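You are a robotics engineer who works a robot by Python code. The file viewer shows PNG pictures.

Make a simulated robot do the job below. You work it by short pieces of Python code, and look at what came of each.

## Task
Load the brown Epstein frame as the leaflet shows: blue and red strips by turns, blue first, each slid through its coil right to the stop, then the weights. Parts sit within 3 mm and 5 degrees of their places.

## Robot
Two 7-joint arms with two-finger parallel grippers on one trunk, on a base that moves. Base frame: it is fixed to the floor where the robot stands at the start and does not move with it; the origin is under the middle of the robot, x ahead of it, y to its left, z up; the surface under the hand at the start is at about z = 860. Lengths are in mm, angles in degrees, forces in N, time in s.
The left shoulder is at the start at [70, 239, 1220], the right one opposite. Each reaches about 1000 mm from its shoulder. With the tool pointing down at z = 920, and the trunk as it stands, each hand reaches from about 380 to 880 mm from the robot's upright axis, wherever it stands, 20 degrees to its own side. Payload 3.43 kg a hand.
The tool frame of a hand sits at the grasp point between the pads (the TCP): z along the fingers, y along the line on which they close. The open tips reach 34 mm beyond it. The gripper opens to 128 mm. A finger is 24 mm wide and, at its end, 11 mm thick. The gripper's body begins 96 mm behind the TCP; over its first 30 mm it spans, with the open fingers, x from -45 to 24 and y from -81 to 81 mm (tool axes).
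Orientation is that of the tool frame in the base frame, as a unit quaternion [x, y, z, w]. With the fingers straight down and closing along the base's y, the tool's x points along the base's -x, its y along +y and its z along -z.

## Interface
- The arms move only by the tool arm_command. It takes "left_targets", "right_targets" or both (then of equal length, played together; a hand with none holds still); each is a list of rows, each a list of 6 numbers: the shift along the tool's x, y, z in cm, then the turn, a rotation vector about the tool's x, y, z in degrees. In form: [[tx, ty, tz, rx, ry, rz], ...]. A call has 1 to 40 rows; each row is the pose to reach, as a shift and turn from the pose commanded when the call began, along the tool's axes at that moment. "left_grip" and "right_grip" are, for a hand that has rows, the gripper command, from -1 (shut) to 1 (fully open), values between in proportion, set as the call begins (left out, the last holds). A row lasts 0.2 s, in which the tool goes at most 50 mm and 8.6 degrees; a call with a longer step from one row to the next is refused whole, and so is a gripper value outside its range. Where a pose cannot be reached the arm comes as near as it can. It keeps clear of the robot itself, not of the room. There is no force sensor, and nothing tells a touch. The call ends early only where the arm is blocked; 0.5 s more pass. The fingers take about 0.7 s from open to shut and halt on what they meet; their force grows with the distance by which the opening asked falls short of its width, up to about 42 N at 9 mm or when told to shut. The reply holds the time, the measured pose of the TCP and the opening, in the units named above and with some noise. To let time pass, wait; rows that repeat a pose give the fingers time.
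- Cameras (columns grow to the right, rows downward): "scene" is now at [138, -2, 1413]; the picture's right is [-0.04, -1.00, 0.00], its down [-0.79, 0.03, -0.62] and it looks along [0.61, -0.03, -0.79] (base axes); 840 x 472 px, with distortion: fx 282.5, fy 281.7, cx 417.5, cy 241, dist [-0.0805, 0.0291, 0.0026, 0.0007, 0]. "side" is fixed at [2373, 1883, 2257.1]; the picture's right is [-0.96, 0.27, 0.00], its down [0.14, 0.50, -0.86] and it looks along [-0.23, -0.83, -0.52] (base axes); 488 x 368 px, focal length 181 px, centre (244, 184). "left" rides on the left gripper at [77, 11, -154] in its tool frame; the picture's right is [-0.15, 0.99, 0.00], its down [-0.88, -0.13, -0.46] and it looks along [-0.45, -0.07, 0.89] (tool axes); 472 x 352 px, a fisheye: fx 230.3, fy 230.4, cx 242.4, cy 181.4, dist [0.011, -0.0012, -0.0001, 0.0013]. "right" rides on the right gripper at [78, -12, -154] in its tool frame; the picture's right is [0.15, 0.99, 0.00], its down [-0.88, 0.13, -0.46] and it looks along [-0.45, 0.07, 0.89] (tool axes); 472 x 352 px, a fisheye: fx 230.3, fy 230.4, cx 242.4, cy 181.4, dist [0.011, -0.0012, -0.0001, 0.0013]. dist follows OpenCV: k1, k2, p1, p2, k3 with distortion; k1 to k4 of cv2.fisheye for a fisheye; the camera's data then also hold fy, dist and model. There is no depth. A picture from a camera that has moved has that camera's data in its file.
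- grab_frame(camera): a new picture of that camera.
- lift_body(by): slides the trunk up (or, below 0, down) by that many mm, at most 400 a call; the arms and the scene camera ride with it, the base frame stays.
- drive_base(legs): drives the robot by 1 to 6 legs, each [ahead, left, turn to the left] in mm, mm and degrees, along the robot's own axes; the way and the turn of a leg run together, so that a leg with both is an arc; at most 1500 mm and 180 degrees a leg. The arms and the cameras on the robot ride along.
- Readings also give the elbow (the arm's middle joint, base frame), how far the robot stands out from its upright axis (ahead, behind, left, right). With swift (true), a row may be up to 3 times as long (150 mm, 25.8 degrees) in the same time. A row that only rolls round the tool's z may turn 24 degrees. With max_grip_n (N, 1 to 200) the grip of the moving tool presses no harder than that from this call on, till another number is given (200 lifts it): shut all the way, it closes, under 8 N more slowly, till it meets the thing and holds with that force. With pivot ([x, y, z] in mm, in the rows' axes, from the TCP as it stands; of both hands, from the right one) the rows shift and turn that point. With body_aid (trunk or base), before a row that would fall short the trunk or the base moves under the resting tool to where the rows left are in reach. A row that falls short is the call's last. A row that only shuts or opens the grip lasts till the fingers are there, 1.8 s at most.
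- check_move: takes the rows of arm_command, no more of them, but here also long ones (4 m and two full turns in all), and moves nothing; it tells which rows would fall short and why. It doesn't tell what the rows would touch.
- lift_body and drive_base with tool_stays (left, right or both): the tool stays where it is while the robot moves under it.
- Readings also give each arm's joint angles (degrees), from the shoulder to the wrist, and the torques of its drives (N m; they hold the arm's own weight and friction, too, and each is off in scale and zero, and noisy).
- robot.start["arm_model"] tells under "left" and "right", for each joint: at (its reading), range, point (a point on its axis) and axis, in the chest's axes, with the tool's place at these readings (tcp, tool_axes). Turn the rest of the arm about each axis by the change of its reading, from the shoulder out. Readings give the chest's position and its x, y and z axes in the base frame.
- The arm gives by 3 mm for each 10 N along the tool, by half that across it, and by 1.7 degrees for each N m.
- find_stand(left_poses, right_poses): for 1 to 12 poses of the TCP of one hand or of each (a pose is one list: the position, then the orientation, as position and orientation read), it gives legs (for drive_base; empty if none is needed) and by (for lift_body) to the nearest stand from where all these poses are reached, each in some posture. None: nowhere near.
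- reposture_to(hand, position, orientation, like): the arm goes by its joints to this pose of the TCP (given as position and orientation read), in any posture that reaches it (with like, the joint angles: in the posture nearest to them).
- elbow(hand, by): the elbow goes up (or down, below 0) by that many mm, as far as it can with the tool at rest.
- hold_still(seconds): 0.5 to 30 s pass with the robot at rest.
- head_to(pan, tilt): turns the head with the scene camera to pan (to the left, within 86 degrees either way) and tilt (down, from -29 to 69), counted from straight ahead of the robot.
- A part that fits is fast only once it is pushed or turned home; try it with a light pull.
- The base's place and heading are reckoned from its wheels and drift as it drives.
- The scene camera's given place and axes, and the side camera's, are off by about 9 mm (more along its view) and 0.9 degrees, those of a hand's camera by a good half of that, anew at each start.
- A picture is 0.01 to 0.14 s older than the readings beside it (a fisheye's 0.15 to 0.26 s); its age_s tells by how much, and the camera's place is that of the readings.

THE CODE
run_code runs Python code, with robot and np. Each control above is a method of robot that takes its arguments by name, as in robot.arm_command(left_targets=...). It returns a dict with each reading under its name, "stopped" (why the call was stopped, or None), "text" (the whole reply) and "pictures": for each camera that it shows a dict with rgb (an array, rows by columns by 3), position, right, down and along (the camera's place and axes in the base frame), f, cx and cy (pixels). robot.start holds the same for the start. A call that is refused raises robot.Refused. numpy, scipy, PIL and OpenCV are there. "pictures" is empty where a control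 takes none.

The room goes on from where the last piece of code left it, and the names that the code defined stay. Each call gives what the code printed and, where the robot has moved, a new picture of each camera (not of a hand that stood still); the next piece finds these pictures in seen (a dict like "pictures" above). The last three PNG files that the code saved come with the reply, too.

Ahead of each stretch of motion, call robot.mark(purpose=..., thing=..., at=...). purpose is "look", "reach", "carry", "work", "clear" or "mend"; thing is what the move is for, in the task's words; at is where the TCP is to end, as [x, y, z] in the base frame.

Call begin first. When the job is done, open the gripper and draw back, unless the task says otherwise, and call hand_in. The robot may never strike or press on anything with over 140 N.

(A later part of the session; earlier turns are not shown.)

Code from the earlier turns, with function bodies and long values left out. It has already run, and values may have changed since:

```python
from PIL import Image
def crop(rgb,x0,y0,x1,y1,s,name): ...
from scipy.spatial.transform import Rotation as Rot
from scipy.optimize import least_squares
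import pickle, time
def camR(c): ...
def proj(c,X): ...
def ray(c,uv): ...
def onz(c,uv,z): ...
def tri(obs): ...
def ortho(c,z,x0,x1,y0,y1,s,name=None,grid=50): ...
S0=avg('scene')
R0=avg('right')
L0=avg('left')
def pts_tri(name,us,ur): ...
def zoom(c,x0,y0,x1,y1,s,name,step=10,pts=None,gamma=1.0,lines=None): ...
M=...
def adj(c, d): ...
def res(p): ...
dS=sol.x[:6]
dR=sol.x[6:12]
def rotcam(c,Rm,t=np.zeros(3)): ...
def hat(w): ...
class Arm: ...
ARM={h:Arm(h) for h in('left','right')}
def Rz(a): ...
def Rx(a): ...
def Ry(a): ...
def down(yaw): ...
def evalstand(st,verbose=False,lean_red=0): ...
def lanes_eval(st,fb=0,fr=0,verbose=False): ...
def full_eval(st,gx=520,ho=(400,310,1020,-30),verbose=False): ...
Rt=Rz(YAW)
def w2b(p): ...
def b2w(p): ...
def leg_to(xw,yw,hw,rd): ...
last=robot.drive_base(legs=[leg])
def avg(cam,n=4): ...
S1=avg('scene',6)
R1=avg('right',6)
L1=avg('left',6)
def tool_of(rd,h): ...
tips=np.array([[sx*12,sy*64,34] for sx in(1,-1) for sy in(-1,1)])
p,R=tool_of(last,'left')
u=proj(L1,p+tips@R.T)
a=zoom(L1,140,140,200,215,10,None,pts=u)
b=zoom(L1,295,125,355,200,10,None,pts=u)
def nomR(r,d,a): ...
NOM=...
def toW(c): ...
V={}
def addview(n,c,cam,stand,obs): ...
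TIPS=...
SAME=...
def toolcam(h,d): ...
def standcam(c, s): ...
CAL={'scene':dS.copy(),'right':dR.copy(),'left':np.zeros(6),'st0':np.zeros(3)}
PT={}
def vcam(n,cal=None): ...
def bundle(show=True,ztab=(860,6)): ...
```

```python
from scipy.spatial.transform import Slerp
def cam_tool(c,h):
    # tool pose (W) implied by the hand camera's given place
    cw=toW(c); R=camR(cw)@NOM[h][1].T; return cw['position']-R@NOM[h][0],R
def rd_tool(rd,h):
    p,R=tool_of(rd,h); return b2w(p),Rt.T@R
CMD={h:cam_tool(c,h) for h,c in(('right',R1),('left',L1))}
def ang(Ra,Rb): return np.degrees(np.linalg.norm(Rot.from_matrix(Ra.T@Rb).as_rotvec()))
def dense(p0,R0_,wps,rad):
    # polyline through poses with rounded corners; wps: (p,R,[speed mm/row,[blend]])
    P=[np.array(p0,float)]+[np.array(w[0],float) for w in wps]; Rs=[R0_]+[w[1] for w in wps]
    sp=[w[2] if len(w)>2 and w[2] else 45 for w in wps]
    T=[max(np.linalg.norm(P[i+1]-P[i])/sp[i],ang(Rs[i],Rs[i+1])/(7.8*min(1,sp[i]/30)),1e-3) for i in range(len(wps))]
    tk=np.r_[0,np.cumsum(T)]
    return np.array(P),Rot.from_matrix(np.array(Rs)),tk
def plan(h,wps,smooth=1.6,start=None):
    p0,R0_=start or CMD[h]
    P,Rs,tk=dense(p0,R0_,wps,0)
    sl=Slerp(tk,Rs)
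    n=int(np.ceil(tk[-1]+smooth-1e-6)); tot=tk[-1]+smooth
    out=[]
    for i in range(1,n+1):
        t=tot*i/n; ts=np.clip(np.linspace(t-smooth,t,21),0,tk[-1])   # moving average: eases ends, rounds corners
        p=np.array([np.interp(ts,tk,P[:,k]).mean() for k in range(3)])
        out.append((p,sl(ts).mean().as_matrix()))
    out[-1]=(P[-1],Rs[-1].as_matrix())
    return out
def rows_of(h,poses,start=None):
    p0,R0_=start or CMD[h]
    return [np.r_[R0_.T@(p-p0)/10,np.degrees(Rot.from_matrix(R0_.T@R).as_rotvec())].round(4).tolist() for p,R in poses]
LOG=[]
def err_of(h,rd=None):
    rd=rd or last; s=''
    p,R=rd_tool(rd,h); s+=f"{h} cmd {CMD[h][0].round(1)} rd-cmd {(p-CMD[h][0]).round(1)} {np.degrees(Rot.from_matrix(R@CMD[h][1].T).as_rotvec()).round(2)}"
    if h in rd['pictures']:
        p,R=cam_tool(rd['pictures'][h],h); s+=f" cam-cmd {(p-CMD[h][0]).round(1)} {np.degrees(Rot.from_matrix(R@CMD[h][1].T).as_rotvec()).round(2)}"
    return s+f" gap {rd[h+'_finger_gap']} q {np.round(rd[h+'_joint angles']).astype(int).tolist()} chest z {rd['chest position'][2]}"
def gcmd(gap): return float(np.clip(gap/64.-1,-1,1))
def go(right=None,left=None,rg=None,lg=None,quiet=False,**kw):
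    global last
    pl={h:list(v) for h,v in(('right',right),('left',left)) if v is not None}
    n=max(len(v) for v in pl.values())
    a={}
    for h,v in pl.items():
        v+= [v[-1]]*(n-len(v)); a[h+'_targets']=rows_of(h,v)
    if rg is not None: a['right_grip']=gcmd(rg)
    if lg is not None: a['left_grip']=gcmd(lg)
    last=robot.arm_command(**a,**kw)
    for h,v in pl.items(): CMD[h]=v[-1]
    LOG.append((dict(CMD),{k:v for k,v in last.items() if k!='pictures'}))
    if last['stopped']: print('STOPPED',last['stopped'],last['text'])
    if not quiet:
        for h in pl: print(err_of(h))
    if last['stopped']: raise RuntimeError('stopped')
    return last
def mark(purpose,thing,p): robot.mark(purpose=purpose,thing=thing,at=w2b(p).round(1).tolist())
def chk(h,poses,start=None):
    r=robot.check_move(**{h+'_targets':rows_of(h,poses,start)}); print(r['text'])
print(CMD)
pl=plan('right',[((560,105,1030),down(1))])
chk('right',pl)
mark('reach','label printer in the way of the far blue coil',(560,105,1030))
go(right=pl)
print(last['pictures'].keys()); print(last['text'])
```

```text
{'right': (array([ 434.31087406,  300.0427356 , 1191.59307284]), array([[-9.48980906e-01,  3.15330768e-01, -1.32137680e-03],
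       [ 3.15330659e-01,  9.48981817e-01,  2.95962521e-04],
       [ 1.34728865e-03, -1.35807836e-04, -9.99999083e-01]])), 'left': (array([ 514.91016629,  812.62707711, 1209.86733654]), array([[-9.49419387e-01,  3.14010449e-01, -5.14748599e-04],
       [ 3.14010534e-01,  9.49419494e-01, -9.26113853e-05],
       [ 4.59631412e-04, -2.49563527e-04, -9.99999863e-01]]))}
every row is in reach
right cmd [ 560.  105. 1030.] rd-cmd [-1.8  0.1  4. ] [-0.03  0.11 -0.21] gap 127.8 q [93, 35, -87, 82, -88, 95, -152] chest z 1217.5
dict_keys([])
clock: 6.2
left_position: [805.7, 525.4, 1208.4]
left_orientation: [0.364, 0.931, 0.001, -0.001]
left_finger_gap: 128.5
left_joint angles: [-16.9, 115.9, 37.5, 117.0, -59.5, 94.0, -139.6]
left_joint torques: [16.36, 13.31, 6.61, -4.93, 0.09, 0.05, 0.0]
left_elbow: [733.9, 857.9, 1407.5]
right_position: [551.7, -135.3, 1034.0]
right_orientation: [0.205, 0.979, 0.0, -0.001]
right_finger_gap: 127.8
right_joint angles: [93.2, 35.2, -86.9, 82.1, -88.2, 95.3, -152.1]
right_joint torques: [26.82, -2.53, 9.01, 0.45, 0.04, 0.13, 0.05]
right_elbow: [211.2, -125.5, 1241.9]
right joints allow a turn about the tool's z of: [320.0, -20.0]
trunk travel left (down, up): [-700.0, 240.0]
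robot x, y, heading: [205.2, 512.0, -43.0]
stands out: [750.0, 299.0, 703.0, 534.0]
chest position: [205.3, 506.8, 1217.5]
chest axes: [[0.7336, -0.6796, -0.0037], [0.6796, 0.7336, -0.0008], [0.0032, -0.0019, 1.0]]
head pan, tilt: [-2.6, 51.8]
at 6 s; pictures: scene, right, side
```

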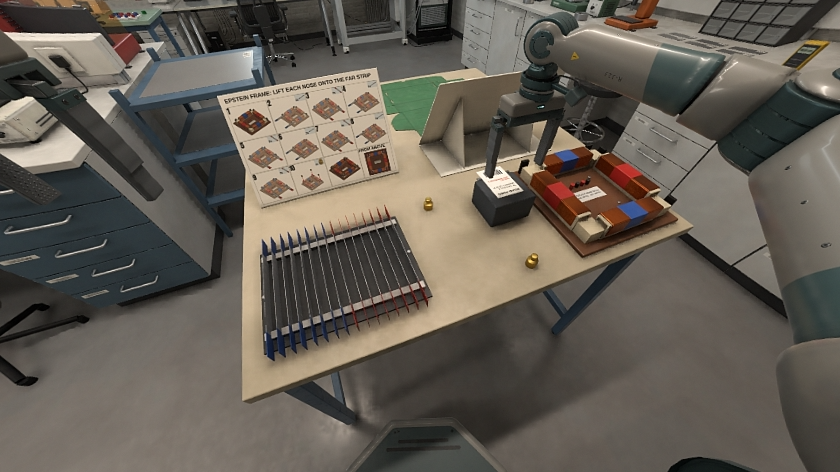

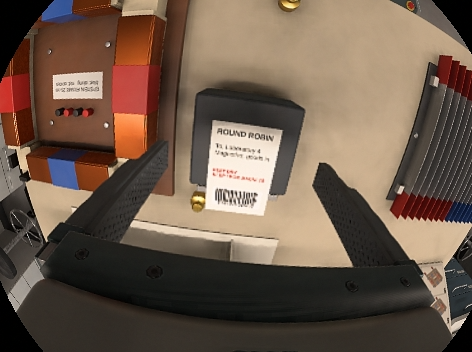

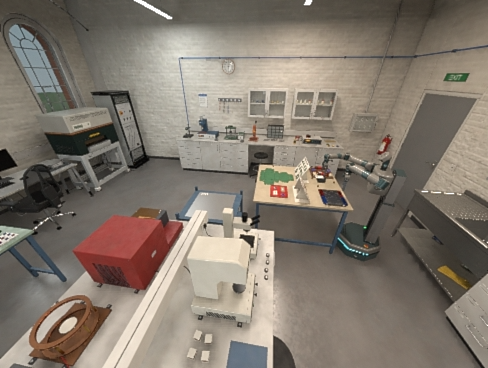

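```python
def camerr(h,c):
    p,R=cam_tool(c,h); return (p-CMD[h][0]).round(2),np.degrees(Rot.from_matrix(R@CMD[h][1].T).as_rotvec()).round(3)
R2=avg('right',6); S2=avg('scene',2); L2=avg('left',2)
print(camerr('right',seen['right']),camerr('right',R2),camerr('left',L2),S2['position'],S2['along'],S1['along'])
zoom(R2,0,0,200,215,5,'a.png')
zoom(R2,170,70,330,250,6,'b.png')
zoom(R2,380,40,472,240,5,'c.png')
```

```text
(array([-3.16, -1.09,  4.22]), array([-0.173,  0.25 , -0.073])) (array([-3.16, -1.09,  4.22]), array([-0.173,  0.25 , -0.073])) (array([ 1.43,  1.71, -0.67]), array([-0.107,  0.027, -0.005])) [ 302.1  413.6 1411.4] [ 0.4317 -0.4383 -0.7883] [ 0.4321 -0.4382 -0.7882]
at 6 s; pictures: a.png, b.png, c.png
```

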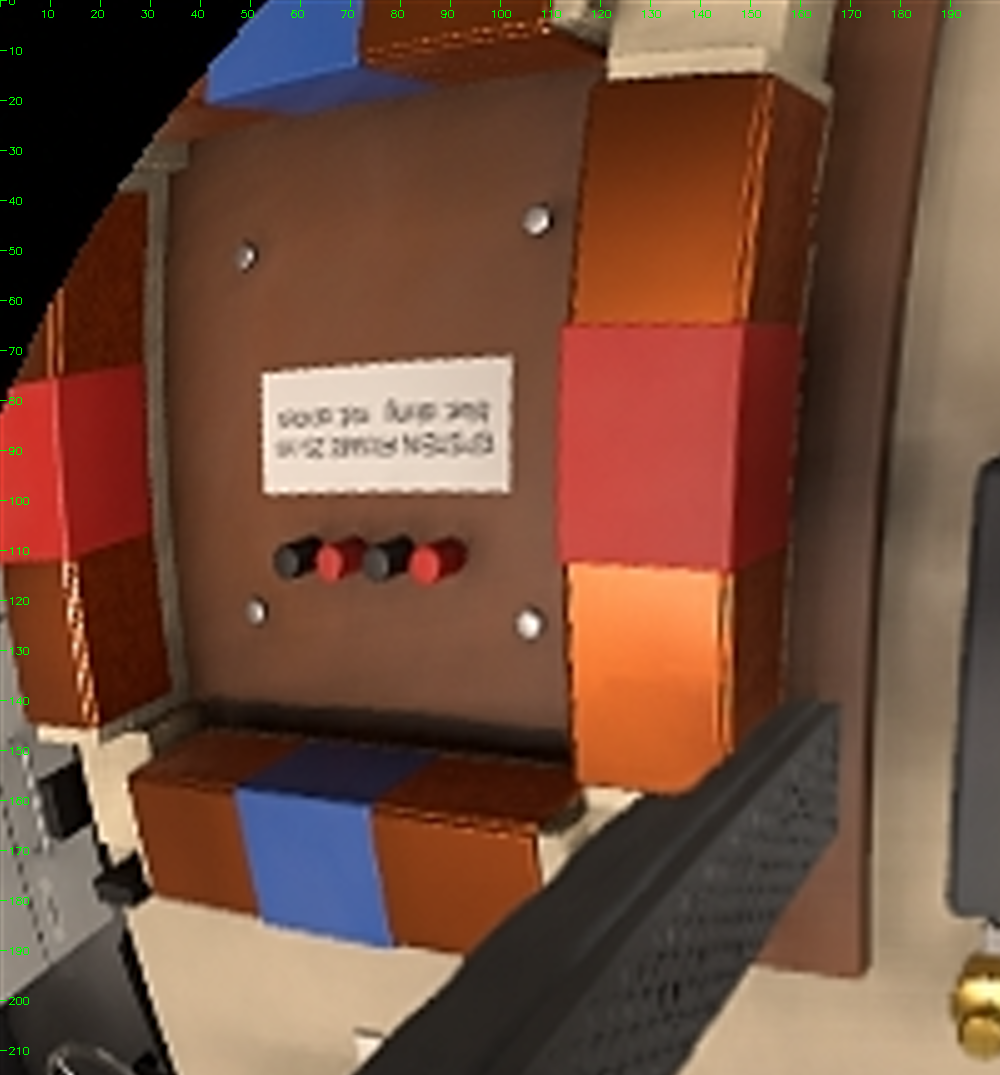

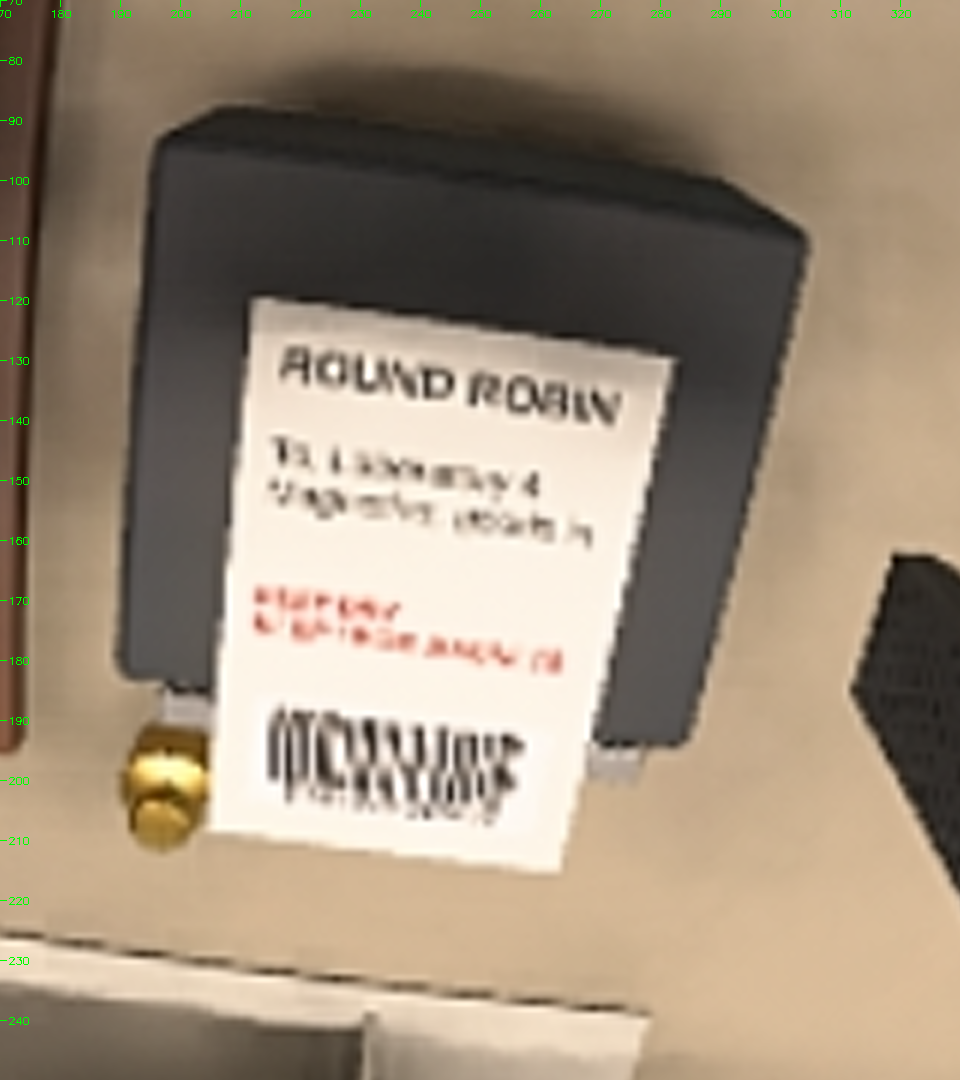

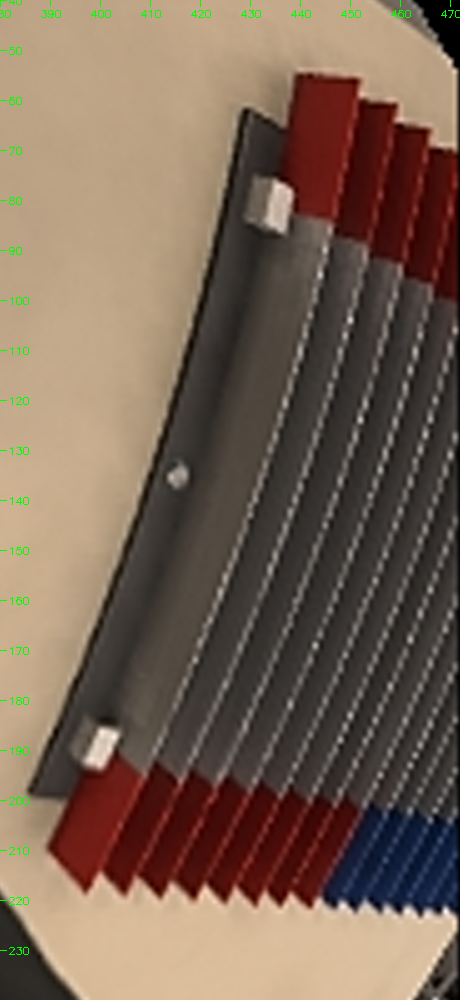

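```python
addview('R2',R2,'right',1,{'scNL':(107.3,43.8),'scNR':(49.2,51),'scFR':(51.5,122.2),'scFL':(105.8,124.7),'pl2':(102.4,70.8),'pl3':(52.3,74.7),'pl4':(52.8,98.5),'pl1':(102.2,98.5),
 'plFL':(172.5,195),'bb1':(74,160.7),'bb2':(47.2,157.5),'bb3':(78.2,189),'bb4':(52.8,184.7),'nb3':(71.7,13.7),'nb4':(41.3,20.5),
 'lb1':(282.7,129.5),'lb2':(211.8,119.2),'lb3':(204.8,208.3),'lb4':(263.2,215.3),'pt1':(304.7,109.5),'pt2':(196,93.3),'pt3':(284.8,194.8),'pt4':(189,182.7),'pb1':(290.5,99.5),'pb2':(206.5,87.3),
 'rk1':(429.3,61.5),'rk2':(386,198.5),'rkS':(415.5,135.2),'s0n':(451.8,55.7),'s0nb':(439.2,54.3),'s0f':(397.3,218.8),'w3k':(196.3,207.3),
 'lr1':(148.3,65),'lr2':(112.4,65),'lr3':(146.5,114),'lr4':(112.2,112.5),'lf3':(278.5,238.3)})
V['S0']['obs'].update({'w3k':(510,218),'lf3':(461.7,195.5),'lr3':(532,260.7),'lr4':(554.7,266.7),'lr2':(551.5,289.7),'lr1':(528.3,283.3)}); V['S0']['obs'].pop('s0n'); V['S0']['obs'].pop('tab')
V['S1']['obs'].pop('pl2'); V['S1']['obs'].update({'lf3':(441,176.8),'lr3':(545.8,185.8),'lr4':(559.5,181.5),'lr2':(574.3,195),'lr1':(560.3,199.8)})
V['R0']['obs'].update({'lr1':(176.5,58),'lr2':(155.3,47.3),'lr3':(160.7,86.3),'lr4':(140.7,75)})
SAME[3]+=['lr1','lr2','lr3','lr4']; SAME[-1]+=['w3k']
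DV={}
def vcam(n,cal=None,dv=None):
    cal=cal or CAL; v=V[n]; c=adj(adj(v['c'],DV.get(n,np.zeros(6)) if dv is None else dv),cal[v['cam']])
    return standcam(c,cal['st0']) if v['stand']==0 else c
def bundle(show=True,ztab=(860,8)):
    ns=sorted({k for v in V.values() for k in v['obs']}); ns=[k for k in ns if sum(k in v['obs'] for v in V.values())>=2]
    I={k:i for i,k in enumerate(ns)}; vs=list(V); nv=len(vs)
    X0=np.array([PT[k] if k in PT else tri([(vcam(n),v['obs'][k]) for n,v in V.items() if k in v['obs']])[0] for k in ns])
    dat={n:([I[k] for k in v['obs'] if k in I],np.array([v['obs'][k] for k in v['obs'] if k in I])) for n,v in V.items()}
    def un(p): return {'scene':p[:6],'right':p[6:12],'left':p[12:18],'st0':p[18:21]},p[21:21+6*nv].reshape(-1,6),p[21+6*nv:].reshape(-1,3)
    def res(p):
        cal,dv,X=un(p); r=[(dv/[1,1,1,.1,.1,.1]).ravel()]
        for j,n in enumerate(vs): r.append(((proj(vcam(n,cal,dv[j]),X[dat[n][0]])-dat[n][1])/(0.7 if V[n]['cam']=='left' else 0.4)).ravel())
        for h in TIPS: r.append(((proj(toolcam(h,cal[h]),np.array([t[0] for t in TIPS[h]]))-np.array([t[1] for t in TIPS[h]]))/0.6).ravel())
        r+=[cal['scene']/[6,6,9,.7,.7,.7],cal['right']/[3.5,3.5,6,.4,.4,.4],cal['left']/[3.5,3.5,6,.4,.4,.4],cal['st0']/[15,15,1.5]]
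        for g in SAME:
            z=X[[I[n] for n in g if n in I],2]
            if len(z)>1: r.append((z-z.mean())/0.3)
        r.append([(X[I['tab'],2]-ztab[0])/ztab[1]])
        return np.concatenate(r)
    sol=least_squares(res,np.r_[CAL['scene'],CAL['right'],CAL['left'],CAL['st0'],np.array([DV.get(n,np.zeros(6)) for n in vs]).ravel(),X0.ravel()],loss='soft_l1',max_nfev=25)
    cal,dv,X=un(sol.x); CAL.update({k:v.copy() for k,v in cal.items()}); PT.update({k:X[I[k]] for k in ns}); DV.update(dict(zip(vs,dv)))
    if show:
        print({k:v.round(2).tolist() for k,v in CAL.items()},sol.cost)
        for n in V:
            e=proj(vcam(n),X[dat[n][0]])-dat[n][1]; print(n,DV[n].round(2),'rms',np.sqrt((e**2).mean()).round(2),[(ns[i],x.round(1).tolist()) for i,x in zip(dat[n][0],e) if np.abs(x).max()>1.2])
        for h in TIPS: print(h,(proj(toolcam(h,cal[h]),np.array([t[0] for t in TIPS[h]]))-np.array([t[1] for t in TIPS[h]])).round(1).tolist())
        print({k:PT[k].round(1).tolist() for k in ns})
t0=time.time(); bundle(); print(time.time()-t0)
```

```text
{'scene': [-6.96, -4.53, 9.81, 1.0, -1.1, -0.11], 'right': [-1.16, -0.81, 12.45, -0.08, 0.25, 0.01], 'left': [-0.07, 2.34, -0.31, -0.05, -0.55, -0.25], 'st0': [3.44, 5.51, 0.73]} 87.08380180384992
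S0 [-0.23 -0.26  0.75  0.04 -0.   -0.01] rms 0.28 []
R0 [-0.35 -0.28 -0.46 -0.    0.05  0.02] rms 0.29 []
S1 [ 0.1   0.15 -0.6  -0.03 -0.01  0.  ] rms 0.31 []
R1 [ 1.06 -0.15 -0.68  0.03 -0.04 -0.08] rms 0.23 []
L1 [-0.55  0.43  0.53 -0.02 -0.01 -0.02] rms 0.52 [('tab', [-1.5, 0.9])]
L0 [ 0.18  0.02 -0.56  0.01 -0.02 -0.01] rms 0.54 [('plNL', [-1.2, -0.2]), ('lb1', [-0.1, 1.5])]
R2 [-0.25 -0.06  2.41 -0.01  0.02  0.07] rms 0.23 []
right [[0.1, -0.1], [0.1, -0.8], [0.0, 0.4], [-0.4, 0.6]]
left [[0.1, -0.2], [-0.0, -0.3], [-0.0, 0.5]]
{'bb1': [619.3, -130.1, 920.3], 'bb2': [620.5, -188.7, 920.3], 'bb3': [666.3, -131.0, 920.4], 'bb4': [667.1, -188.8, 920.4], 'bkFL': [657.4, -16.4, 899.0], 'bkNL': [374.2, -23.3, 899.0], 'bkNR': [380.2, -307.5, 899.0], 'lb1': [537.3, 144.4, 931.8], 'lb2': [538.9, 67.5, 932.3], 'lb3': [652.5, 70.8, 932.1], 'lb4': [650.6, 146.1, 932.4], 'lf3': [748.1, 201.8, 858.8], 'lr1': [486.6, -13.9, 920.3], 'lr2': [487.8, -60.3, 920.4], 'lr3': [544.4, -12.2, 920.3], 'lr4': [545.8, -59.0, 920.4], 'nb1': [370.0, -135.0, 920.4], 'nb2': [369.5, -192.2, 920.4], 'nb3': [416.8, -134.7, 920.3], 'nb4': [417.7, -193.5, 920.4], 'pb1': [509.7, 162.8, 858.2], 'pb2': [512.0, 47.3, 858.1], 'pl1': [537.8, -109.3, 866.2], 'pl2': [497.2, -110.0, 866.3], 'pl3': [499.5, -215.7, 866.3], 'pl4': [540.1, -215.5, 866.3], 'plFL': [682.2, 10.7, 866.3], 'plNL': [346.4, 5.4, 866.2], 'plNR': [353.5, -333.7, 866.2], 'pt1': [511.5, 164.4, 928.8], 'pt2': [514.1, 47.1, 928.8], 'pt3': [618.0, 166.8, 928.8], 'pt4': [620.2, 48.0, 928.7], 'rk1': [378.7, 381.8, 859.7], 'rk2': [635.9, 385.8, 859.7], 'rk3': [373.8, 735.5, 859.8], 'rk4': [631.1, 739.8, 859.7], 'rkS': [507.8, 391.5, 864.1], 's0f': [657.6, 407.1, 890.8], 's0n': [358.2, 402.4, 890.8], 's0nb': [357.4, 400.5, 861.5], 's15f': [651.8, 722.3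, 890.8], 's15n': [352.5, 717.4, 890.8], 's15nb': [352.4, 715.7, 861.5], 'scFL': [577.6, -100.9, 869.2], 'scFR': [579.7, -220.6, 869.2], 'scNL': [457.3, -103.1, 869.3], 'scNR': [459.5, -223.2, 869.2], 'tab': [301.6, 776.5, 858.0], 'tabR': [322.5, -361.7, 858.1], 'w1k': [376.2, 133.5, 889.4], 'w2k': [636.8, 290.6, 889.4], 'w3k': [682.5, 54.5, 889.4]}
3.2178938388824463
at 6 s; pictures: none, as the robot has not moved
```

```python
def true_tool(c,h):
    # c: calibrated camera in W
    tc=toolcam(h,CAL[h]); R=camR(c)@camR(tc).T; return c['position']-R@tc['position'],R
def perr(a,b): return (a[0]-b[0]).round(2),np.degrees(Rot.from_matrix(a[1]@b[1].T).as_rotvec()).round(2)
tt=true_tool(vcam('R2'),'right'); print(perr(tt,CMD['right']))
off=tt[0]-CMD['right'][0]
PR=np.array([566,106.5,932.])
mark('reach','label printer in the way of the far blue coil',PR)
go(right=plan('right',[(PR-off+[0,0,45],down(1.2),40),(PR-off,down(1.2),20)]))
print(last['right_joint torques'])
R3=avg('right',3); print(camerr('right',R3))
```

```text
(array([-2.08, -1.11,  2.06]), array([-0.12,  0.25, -0.12]))
right cmd [568.1 107.6 929.9] rd-cmd [-0.9  2.4  3. ] [-0.22 -0.05  0.18] gap 127.8 q [86, 34, -91, 81, -93, 87, -153] chest z 1215.3
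[26.39, -1.55, 8.68, 0.8, -0.11, -0.06, 0.05]
(array([-0.78,  1.67,  2.09]), array([-0.238,  0.083,  0.026]))
at 8 s; pictures: scene, right, side
```

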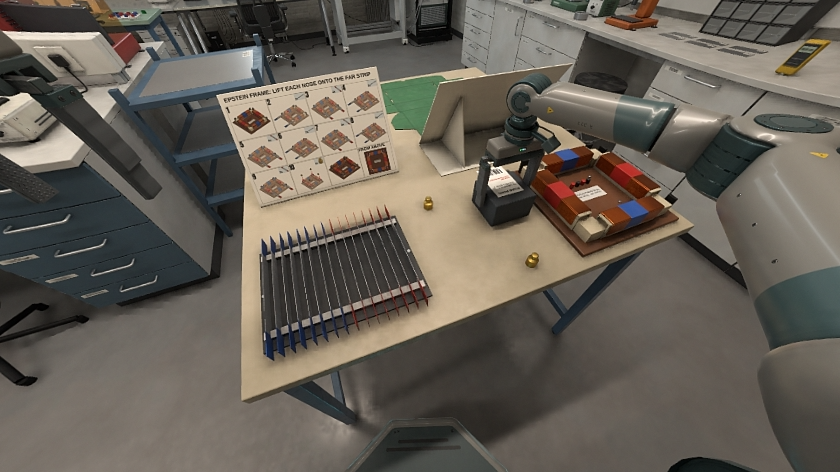

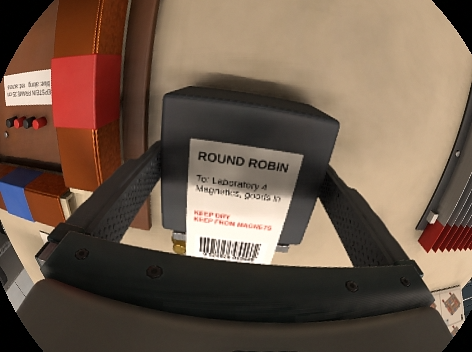

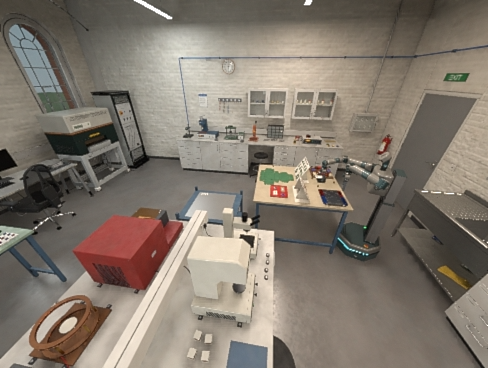

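```python
R3=avg('right',6)
zoom(R3,0,0,180,260,4,'a.png')
zoom(R3,140,70,360,275,5,'b.png',gamma=0.7)
zoom(R3,400,60,472,260,5,'c.png')
```

```text
at 8 s; pictures: a.png, b.png, c.png
```

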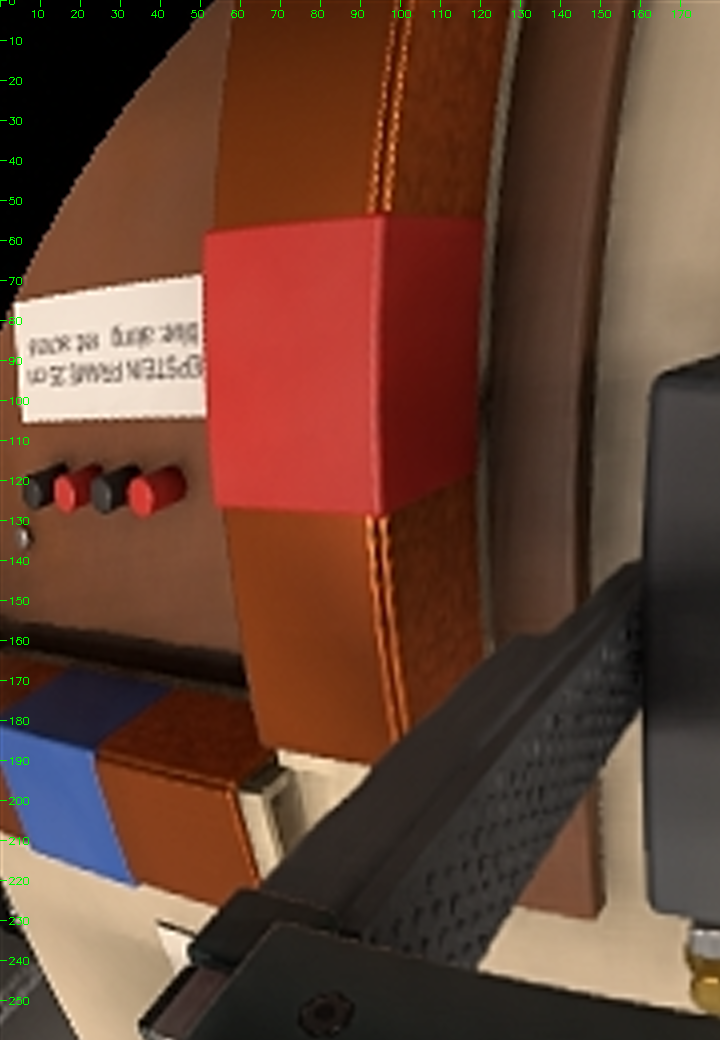

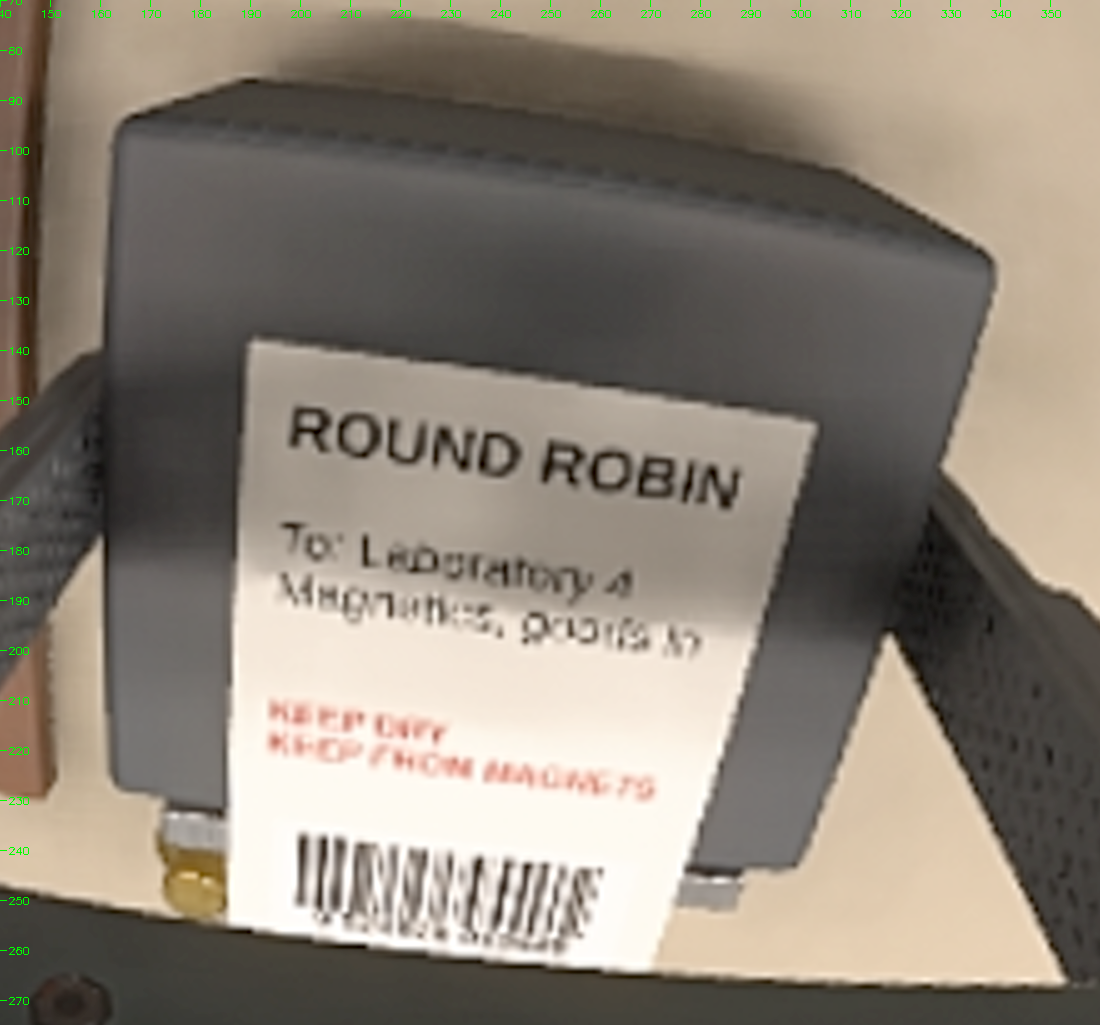

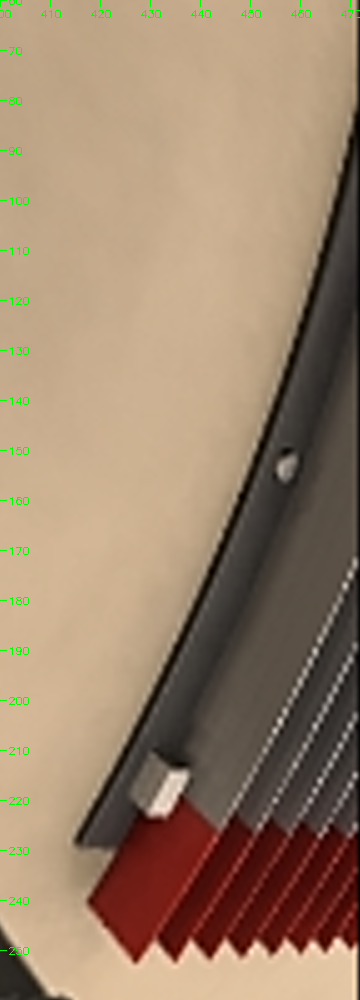

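```python
addview('R3',R3,'right',1,{'scFR':(6.2,134.3),'pl3':(3.5,75.5),'pl4':(5.7,105.5),'plFL':(149.3,229.3),'bb1':(24,187.5),'bb3':(34.3,221),'lr1':(96.3,53.7),'lr2':(51,58),'lr3':(95.8,128.7),'lr4':(54,126.2),
 'lb1':(303.5,154.5),'lb2':(189.5,137.5),'pt1':(339,121.5),'pt2':(163.2,94),'pt3':(299.8,243.5),'pt4':(162.7,227.8),'pb1':(309,104),'pb2':(189,85.2),'rk2':(415.3,228.8),'rkS':(457.2,152.8),'s0f':(427,252.5),'w3k':(179,247.3)})
bundle(False); print(DV['R2'].round(2),DV['R3'].round(2),CAL['right'].round(2))
tt=true_tool(vcam('R3'),'right'); print(tt[0],perr(tt,CMD['right']),np.mean([PT[k] for k in('pt1','pt2','pt3','pt4')],0))
PRCMD=CMD['right']
go(right=[CMD['right']]*3,rg=0)
tq0=last['right_joint torques']; print(tq0)
mark('carry','label printer, out of the way',PR+[-68,0,0])
go(right=plan('right',[(PRCMD[0]+[0,0,6],PRCMD[1],4)],1))
print(last['right_joint torques'])
R4=avg('right',2); print(camerr('right',R4))
```

```text
[ 0.19  0.5   2.91 -0.01  0.02  0.06] [-0.75 -0.71 -0.49 -0.02  0.01 -0.01] [-1.33 -1.14 12.42 -0.17  0.3  -0.03]
[566.62511225 108.41588131 932.1778998 ] (array([-1.45,  0.81,  2.24]), array([-0.23,  0.07,  0.03])) [566.48659675 107.13225508 928.90951512]
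right cmd [568.1 107.6 929.9] rd-cmd [-1.1  0.5  1.9] [-0.34 -0.08  0.07] gap 119.7 q [86, 34, -91, 81, -93, 87, -153] chest z 1215.4
[25.97, -4.45, 8.9, 2.01, 0.94, -0.13, 0.09]
right cmd [568.1 107.6 935.9] rd-cmd [-1.1  0.5 -4.1] [-0.22 -0.05 -0.07] gap 119.7 q [86, 34, -91, 81, -93, 87, -152] chest z 1213.7
[33.73, -2.85, 12.24, 1.13, 0.5, 0.93, 0.05]
(array([-1.1 , -0.36, -4.79]), array([-0.318,  0.135, -0.03 ]))
at 10 s; pictures: scene, right, side
```

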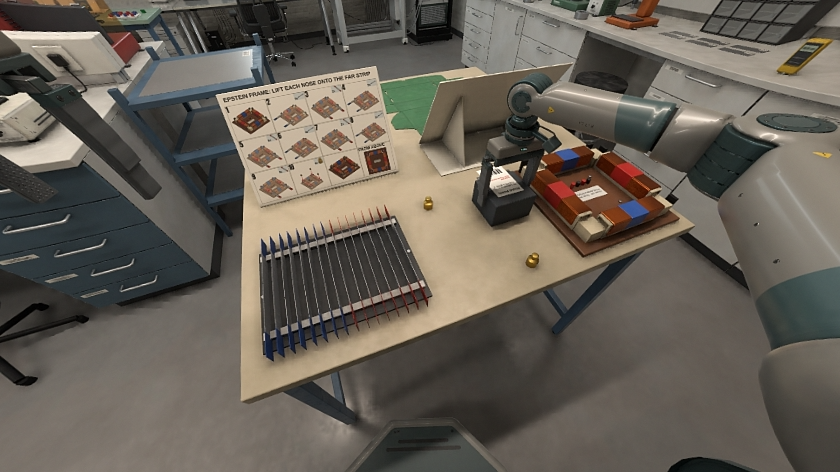

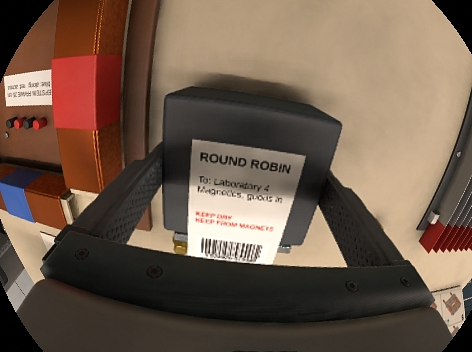

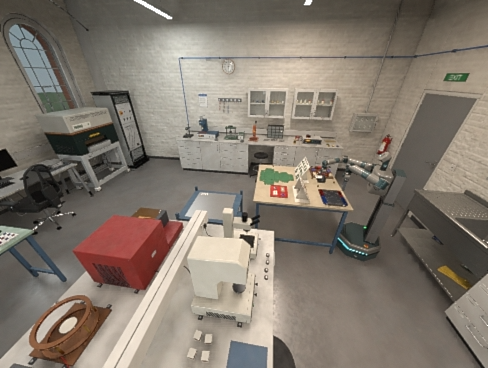

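```python
go(right=plan('right',[(PRCMD[0]+[0,0,12],PRCMD[1],4)],1))
print(last['right_joint torques'])
R5=avg('right',2); print(camerr('right',R5))
d=np.abs(R5['rgb'].astype(int)-R4['rgb'].astype(int)).sum(2)
Image.fromarray(np.clip(d*2,0,255).astype(np.uint8)).resize((944,704)).save('a.png')
```

```text
right cmd [568.1 107.6 941.9] rd-cmd [-1.5  2.3 -4.6] [-0.16  0.2   0.18] gap 119.7 q [87, 34, -91, 81, -92, 87, -153] chest z 1214.6
[39.96, -2.53, 16.43, 0.53, -0.02, 0.16, 0.0]
(array([-2.09, -0.61, -5.2 ]), array([-0.347,  0.21 ,  0.023]))
at 11 s; pictures: scene, right, side, a.png
```

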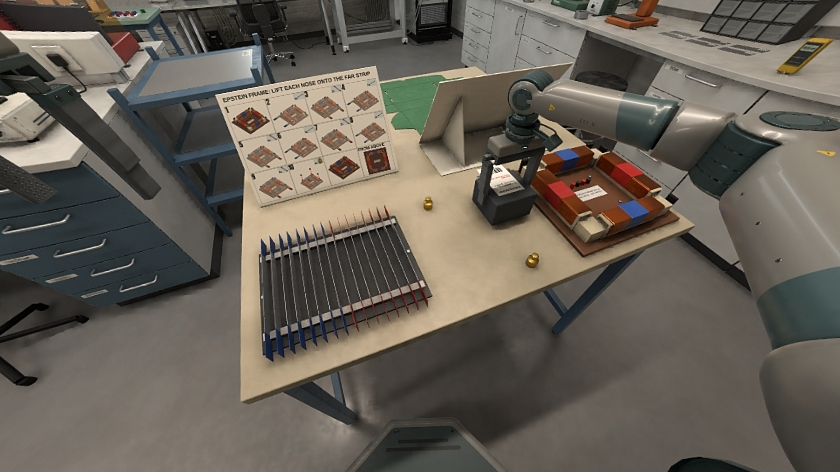

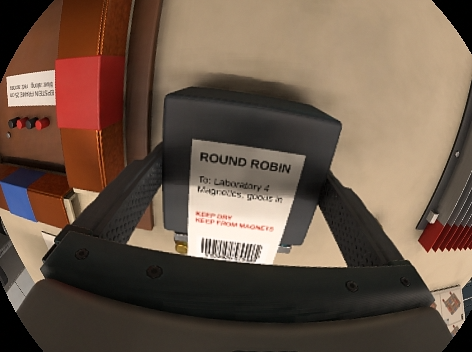

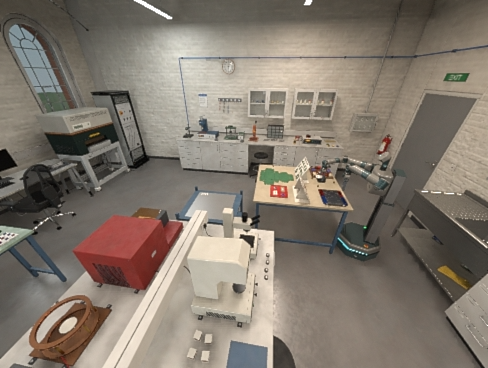

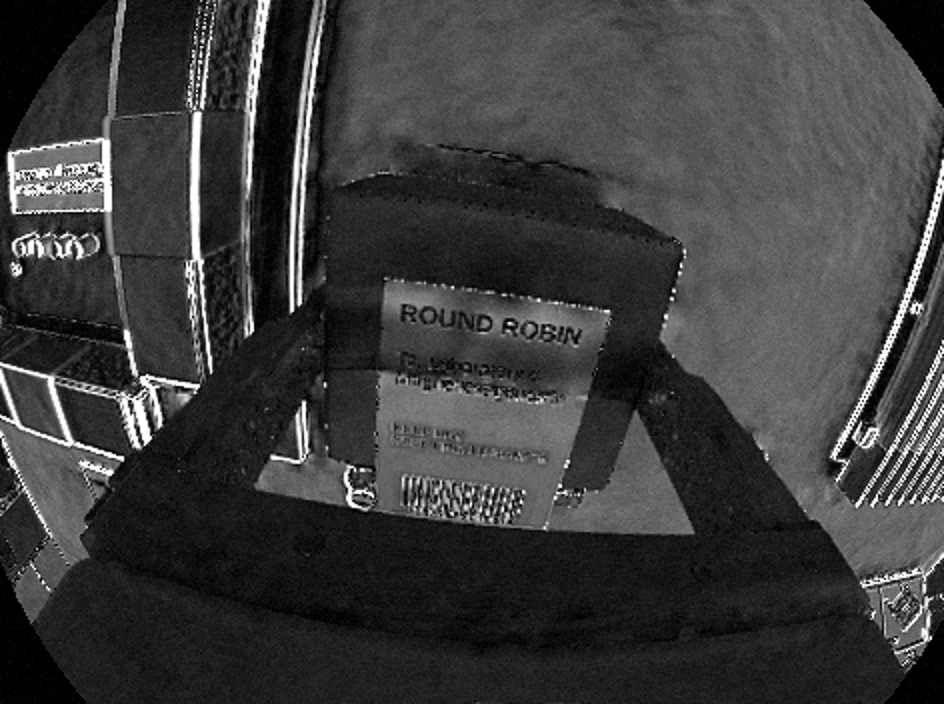

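```python
sh=Rz(1.2)@np.array([-68,0,0.])
mark('carry','label printer, out of the way',PR+sh)
go(right=plan('right',[(PRCMD[0]+sh+[0,0,13],PRCMD[1],20),(PRCMD[0]+sh+[0,0,0],PRCMD[1],5)],1.3))
print(last['right_joint torques'])
mark('clear','label printer',PR+sh+[0,0,100])
go(right=[CMD['right']]*2,rg=128)
PRCMD2=CMD['right']
go(right=plan('right',[(PRCMD2[0]+[0,0,55],PRCMD[1],25),((440,170,1070),down(-20))]))
```

```text
right cmd [500.1 106.2 929.9] rd-cmd [-2.1  0.3  3.1] [-0.16  0.2   0.18] gap 119.7 q [86, 42, -91, 96, -94, 87, -146] chest z 1214.2
[33.02, -1.41, 15.9, 1.32, 0.06, -0.34, 0.04]
right cmd [500.1 106.2 929.9] rd-cmd [-2.   1.   1.4] [-0.16  0.2  -0.07] gap 128.0 q [86, 42, -91, 96, -94, 87, -146] chest z 1215.3
right cmd [ 440.  170. 1070.] rd-cmd [-3.4  0.4  2.4] [-0.46 -0.02 -0.11] gap 128.0 q [98, 43, -86, 111, -82, 97, -110] chest z 1218.3
at 15 s; pictures: scene, right, side
```

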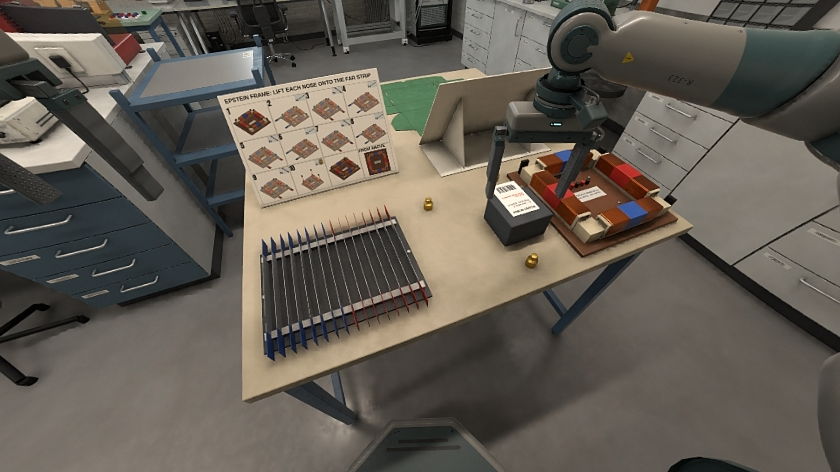

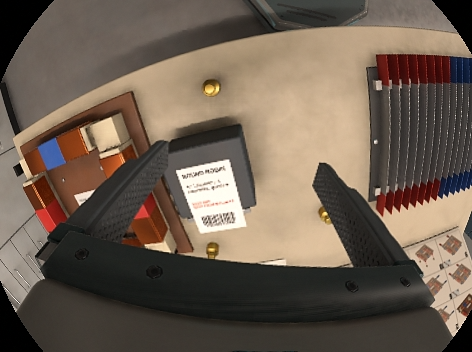

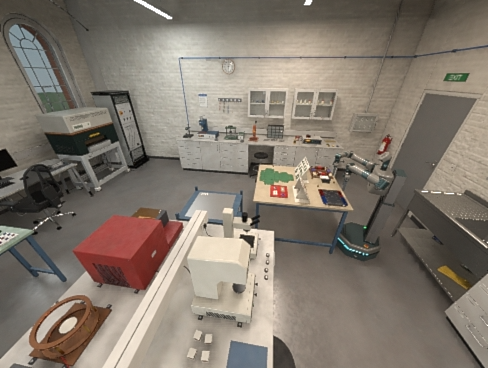

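```python
R6=avg('right',6)
def chest(rd=None):
    rd=rd or last; return b2w(rd['chest position']),Rt.T@np.array(rd['chest axes']).T
def ikW(h,p,R,q0,it=40,null=0.3):
    o,Rc=chest(); q,err,m,pts=ARM[h].ik(Rc.T@(np.array(p)-o),Rc.T@R,q0,it,null); return q,err,m,Rc@pts[3]+o
def fkW(h,rd):
    o,Rc=chest(rd); p,R,_,_=ARM[h].fk(np.array(rd[h+'_joint angles'])); return Rc@p+o,Rc@R
RY=0.92
def rackpt(k,dx=0): return np.array([508.0,404.7,0])+Rz(RY)@[dx,21.0*k,0]
LPICK=down(180+RY)
def lhand(psi): return Rz(psi)@Rx(-90)@down(180)
def sim(h,q,poses,null=0.0):
    out=[]
    for p,R in poses:
        q,err,m,el=ikW(h,p,R,q,12 if null else 6,null); out.append((q.round(),round(err,1),round(m),el.round()))
    return q,out
for k in (15,8,0):
  q,err,m,el=ikW('left',rackpt(k)+[0,0,906],LPICK,[85,50,-95,115,-95,80,85]); print(k,q.round(),err.round(1),m.round(),el.round())
  for psi,C in((-30,(540,260,1050)),(-45,(520,250,1050))):
    lp=np.array(C)+Rz(psi)@[0,30,0]
    pl=plan('left',[(rackpt(k)+[0,0,960],LPICK),(lp,lhand(psi))],start=(rackpt(k)+[0,0,906],LPICK))
    for nu in(0,0.1):
        _,o=sim('left',q,pl,nu); print('  ',psi,nu,len(pl),o[-1],'min elbow z',min(x[3][2] for x in o),'min m',min(x[2] for x in o))
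print(perr(fkW('right',last),rd_tool(last,'right')),perr(fkW('left',last),rd_tool(last,'left')))
```

```text
15 [  80.   66.  -92.  129. -100.   84.   83.] 0.0 15.0 [ 425. 1046. 1182.]
   -30 0 15 (array([ 57.,  22., -57.,  78., -40.,  59.,  11.]), np.float64(0.0), 45, array([ 490.,  772., 1012.])) min elbow z 1012.0 min m 14
   -30 0.1 15 (array([ 57.,  22., -57.,  78., -40.,  59.,  11.]), np.float64(0.0), 45, array([ 490.,  772., 1011.])) min elbow z 1011.0 min m 14
   -45 0 16 (array([ 62.,  14., -60.,  62., -35.,  78.,   5.]), np.float64(0.0), 37, array([ 502.,  706., 1038.])) min elbow z 1038.0 min m 14
   -45 0.1 16 (array([ 63.,  15., -61.,  62., -34.,  78.,   5.]), np.float64(0.0), 37, array([ 503.,  707., 1041.])) min elbow z 1041.0 min m 14
8 [ 86.  44. -98. 122. -98.  82.  98.] 0.0 22.0 [ 514.  907. 1193.]
   -30 0 15 (array([ 56.,  22., -55.,  78., -42.,  59.,  12.]), np.float64(0.0), 45, array([ 488.,  770., 1007.])) min elbow z 1007.0 min m 21
   -30 0.1 15 (array([ 56.,  22., -55.,  78., -42.,  60.,  12.]), np.float64(0.0), 45, array([ 488.,  770., 1007.])) min elbow z 1007.0 min m 21
   -45 0 16 (array([ 62.,  14., -59.,  62., -36.,  79.,   6.]), np.float64(0.0), 36, array([ 500.,  704., 1035.])) min elbow z 1035.0 min m 22
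   -45 0.1 16 (array([ 62.,  14., -60.,  62., -35.,  78.,   5.]), np.float64(0.0), 37, array([ 501.,  705., 1038.])) min elbow z 1038.0 min m 22
0 [  89.   20. -101.  103.  -93.   79.  103.] 0.0 36.0 [ 544.  735. 1207.]
   -30 0 15 (array([ 55.,  21., -53.,  78., -44.,  61.,  13.]), np.float64(0.0), 44, array([ 484.,  767., 1001.])) min elbow z 1001.0 min m 34
   -30 0.1 15 (array([ 55.,  21., -53.,  78., -44.,  60.,  13.]), np.float64(0.0), 44, array([ 485.,  767., 1002.])) min elbow z 1002.0 min m 35
   -45 0 16 (array([ 61.,  13., -56.,  62., -39.,  80.,   7.]), np.float64(0.0), 35, array([ 496.,  701., 1028.])) min elbow z 1028.0 min m 34
   -45 0.1 16 (array([ 62.,  14., -58.,  62., -37.,  79.,   6.]), np.float64(0.0), 36, array([ 499.,  703., 1033.])) min elbow z 1033.0 min m 34
(array([-4.55,  0.35,  3.05]), array([ 0.11, -0.2 ,  0.15])) (array([-5.09, -0.3 ,  0.92]), array([-0.1 , -0.22, -0.04]))
at 15 s; pictures: none, as the robot has not moved
```

```python
def quat_b(R): return Rot.from_matrix(Rt@R).as_quat().round(5).tolist()
tgt=rackpt(15)+[0,0,1000]
q,err,m,el=ikW('left',tgt,LPICK,[85,60,-95,120,-95,80,85]); print(q.round(),err,m,el.round())
mark('reach','blue strip 1',rackpt(15)+[0,0,906])
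last=robot.reposture_to(hand='left',position=w2b(tgt).round(1).tolist(),orientation=quat_b(LPICK),like=q.round(1).tolist())
CMD['left']=(tgt,LPICK); LOG.append((dict(CMD),{k:v for k,v in last.items() if k!='pictures'}))
print(last['text']); print(err_of('left')); print(err_of('right'))
L3=avg('left',6); print(camerr('left',L3))
zoom(L3,0,0,472,290,3,'a.png',step=20)
```

```text
[ 96.  66. -95. 130. -87.  89.  83.] 3.453166371388882e-13 13.791754636590298 [ 424. 1048. 1239.]
clock: 21.8
left_position: [755.1, 446.8, 999.0]
left_orientation: [0.979, -0.203, -0.002, 0.0]
left_finger_gap: 128.5
left_joint angles: [92.2, 66.5, -89.4, 131.0, -87.5, 91.4, 83.8]
left_joint torques: [21.95, 1.21, 7.44, 0.09, 0.07, 0.13, 0.08]
left_elbow: [821.5, 780.7, 1226.9]
right_position: [467.9, -25.4, 1072.7]
right_orientation: [0.378, 0.926, -0.002, -0.001]
right_finger_gap: 128.0
right_joint angles: [97.8, 43.3, -86.1, 111.1, -81.6, 96.8, -109.9]
right_joint torques: [22.22, -3.72, 8.63, -0.76, -0.03, 0.03, 0.02]
right_elbow: [148.6, -138.8, 1268.0]
trunk travel left (down, up): [-696.0, 244.0]
robot x, y, heading: [205.2, 512.0, -43.0]
stands out: [609.0, 299.0, 690.0, 580.0]
chest position: [206.8, 506.9, 1219.3]
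chest axes: [[0.7336, -0.6796, -0.0037], [0.6796, 0.7336, -0.0005], [0.0031, -0.0021, 1.0]]
head pan, tilt: [-2.6, 51.8]
left cmd [ 502.9  719.7 1000. ] rd-cmd [-0.4 -0.4 -1. ] [-0.05  0.22  0.1 ] gap 128.5 q [92, 66, -89, 131, -88, 91, 84] chest z 1219.3
right cmd [ 440.  170. 1070.] rd-cmd [-3.5  0.5  2.7] [-0.23  0.11  0.04] gap 128.0 q [98, 43, -86, 111, -82, 97, -110] chest z 1219.3
(array([-1.5 ,  2.01, -0.02]), array([0.05 , 0.345, 0.053]))
at 22 s; pictures: scene, left, side, a.png
```

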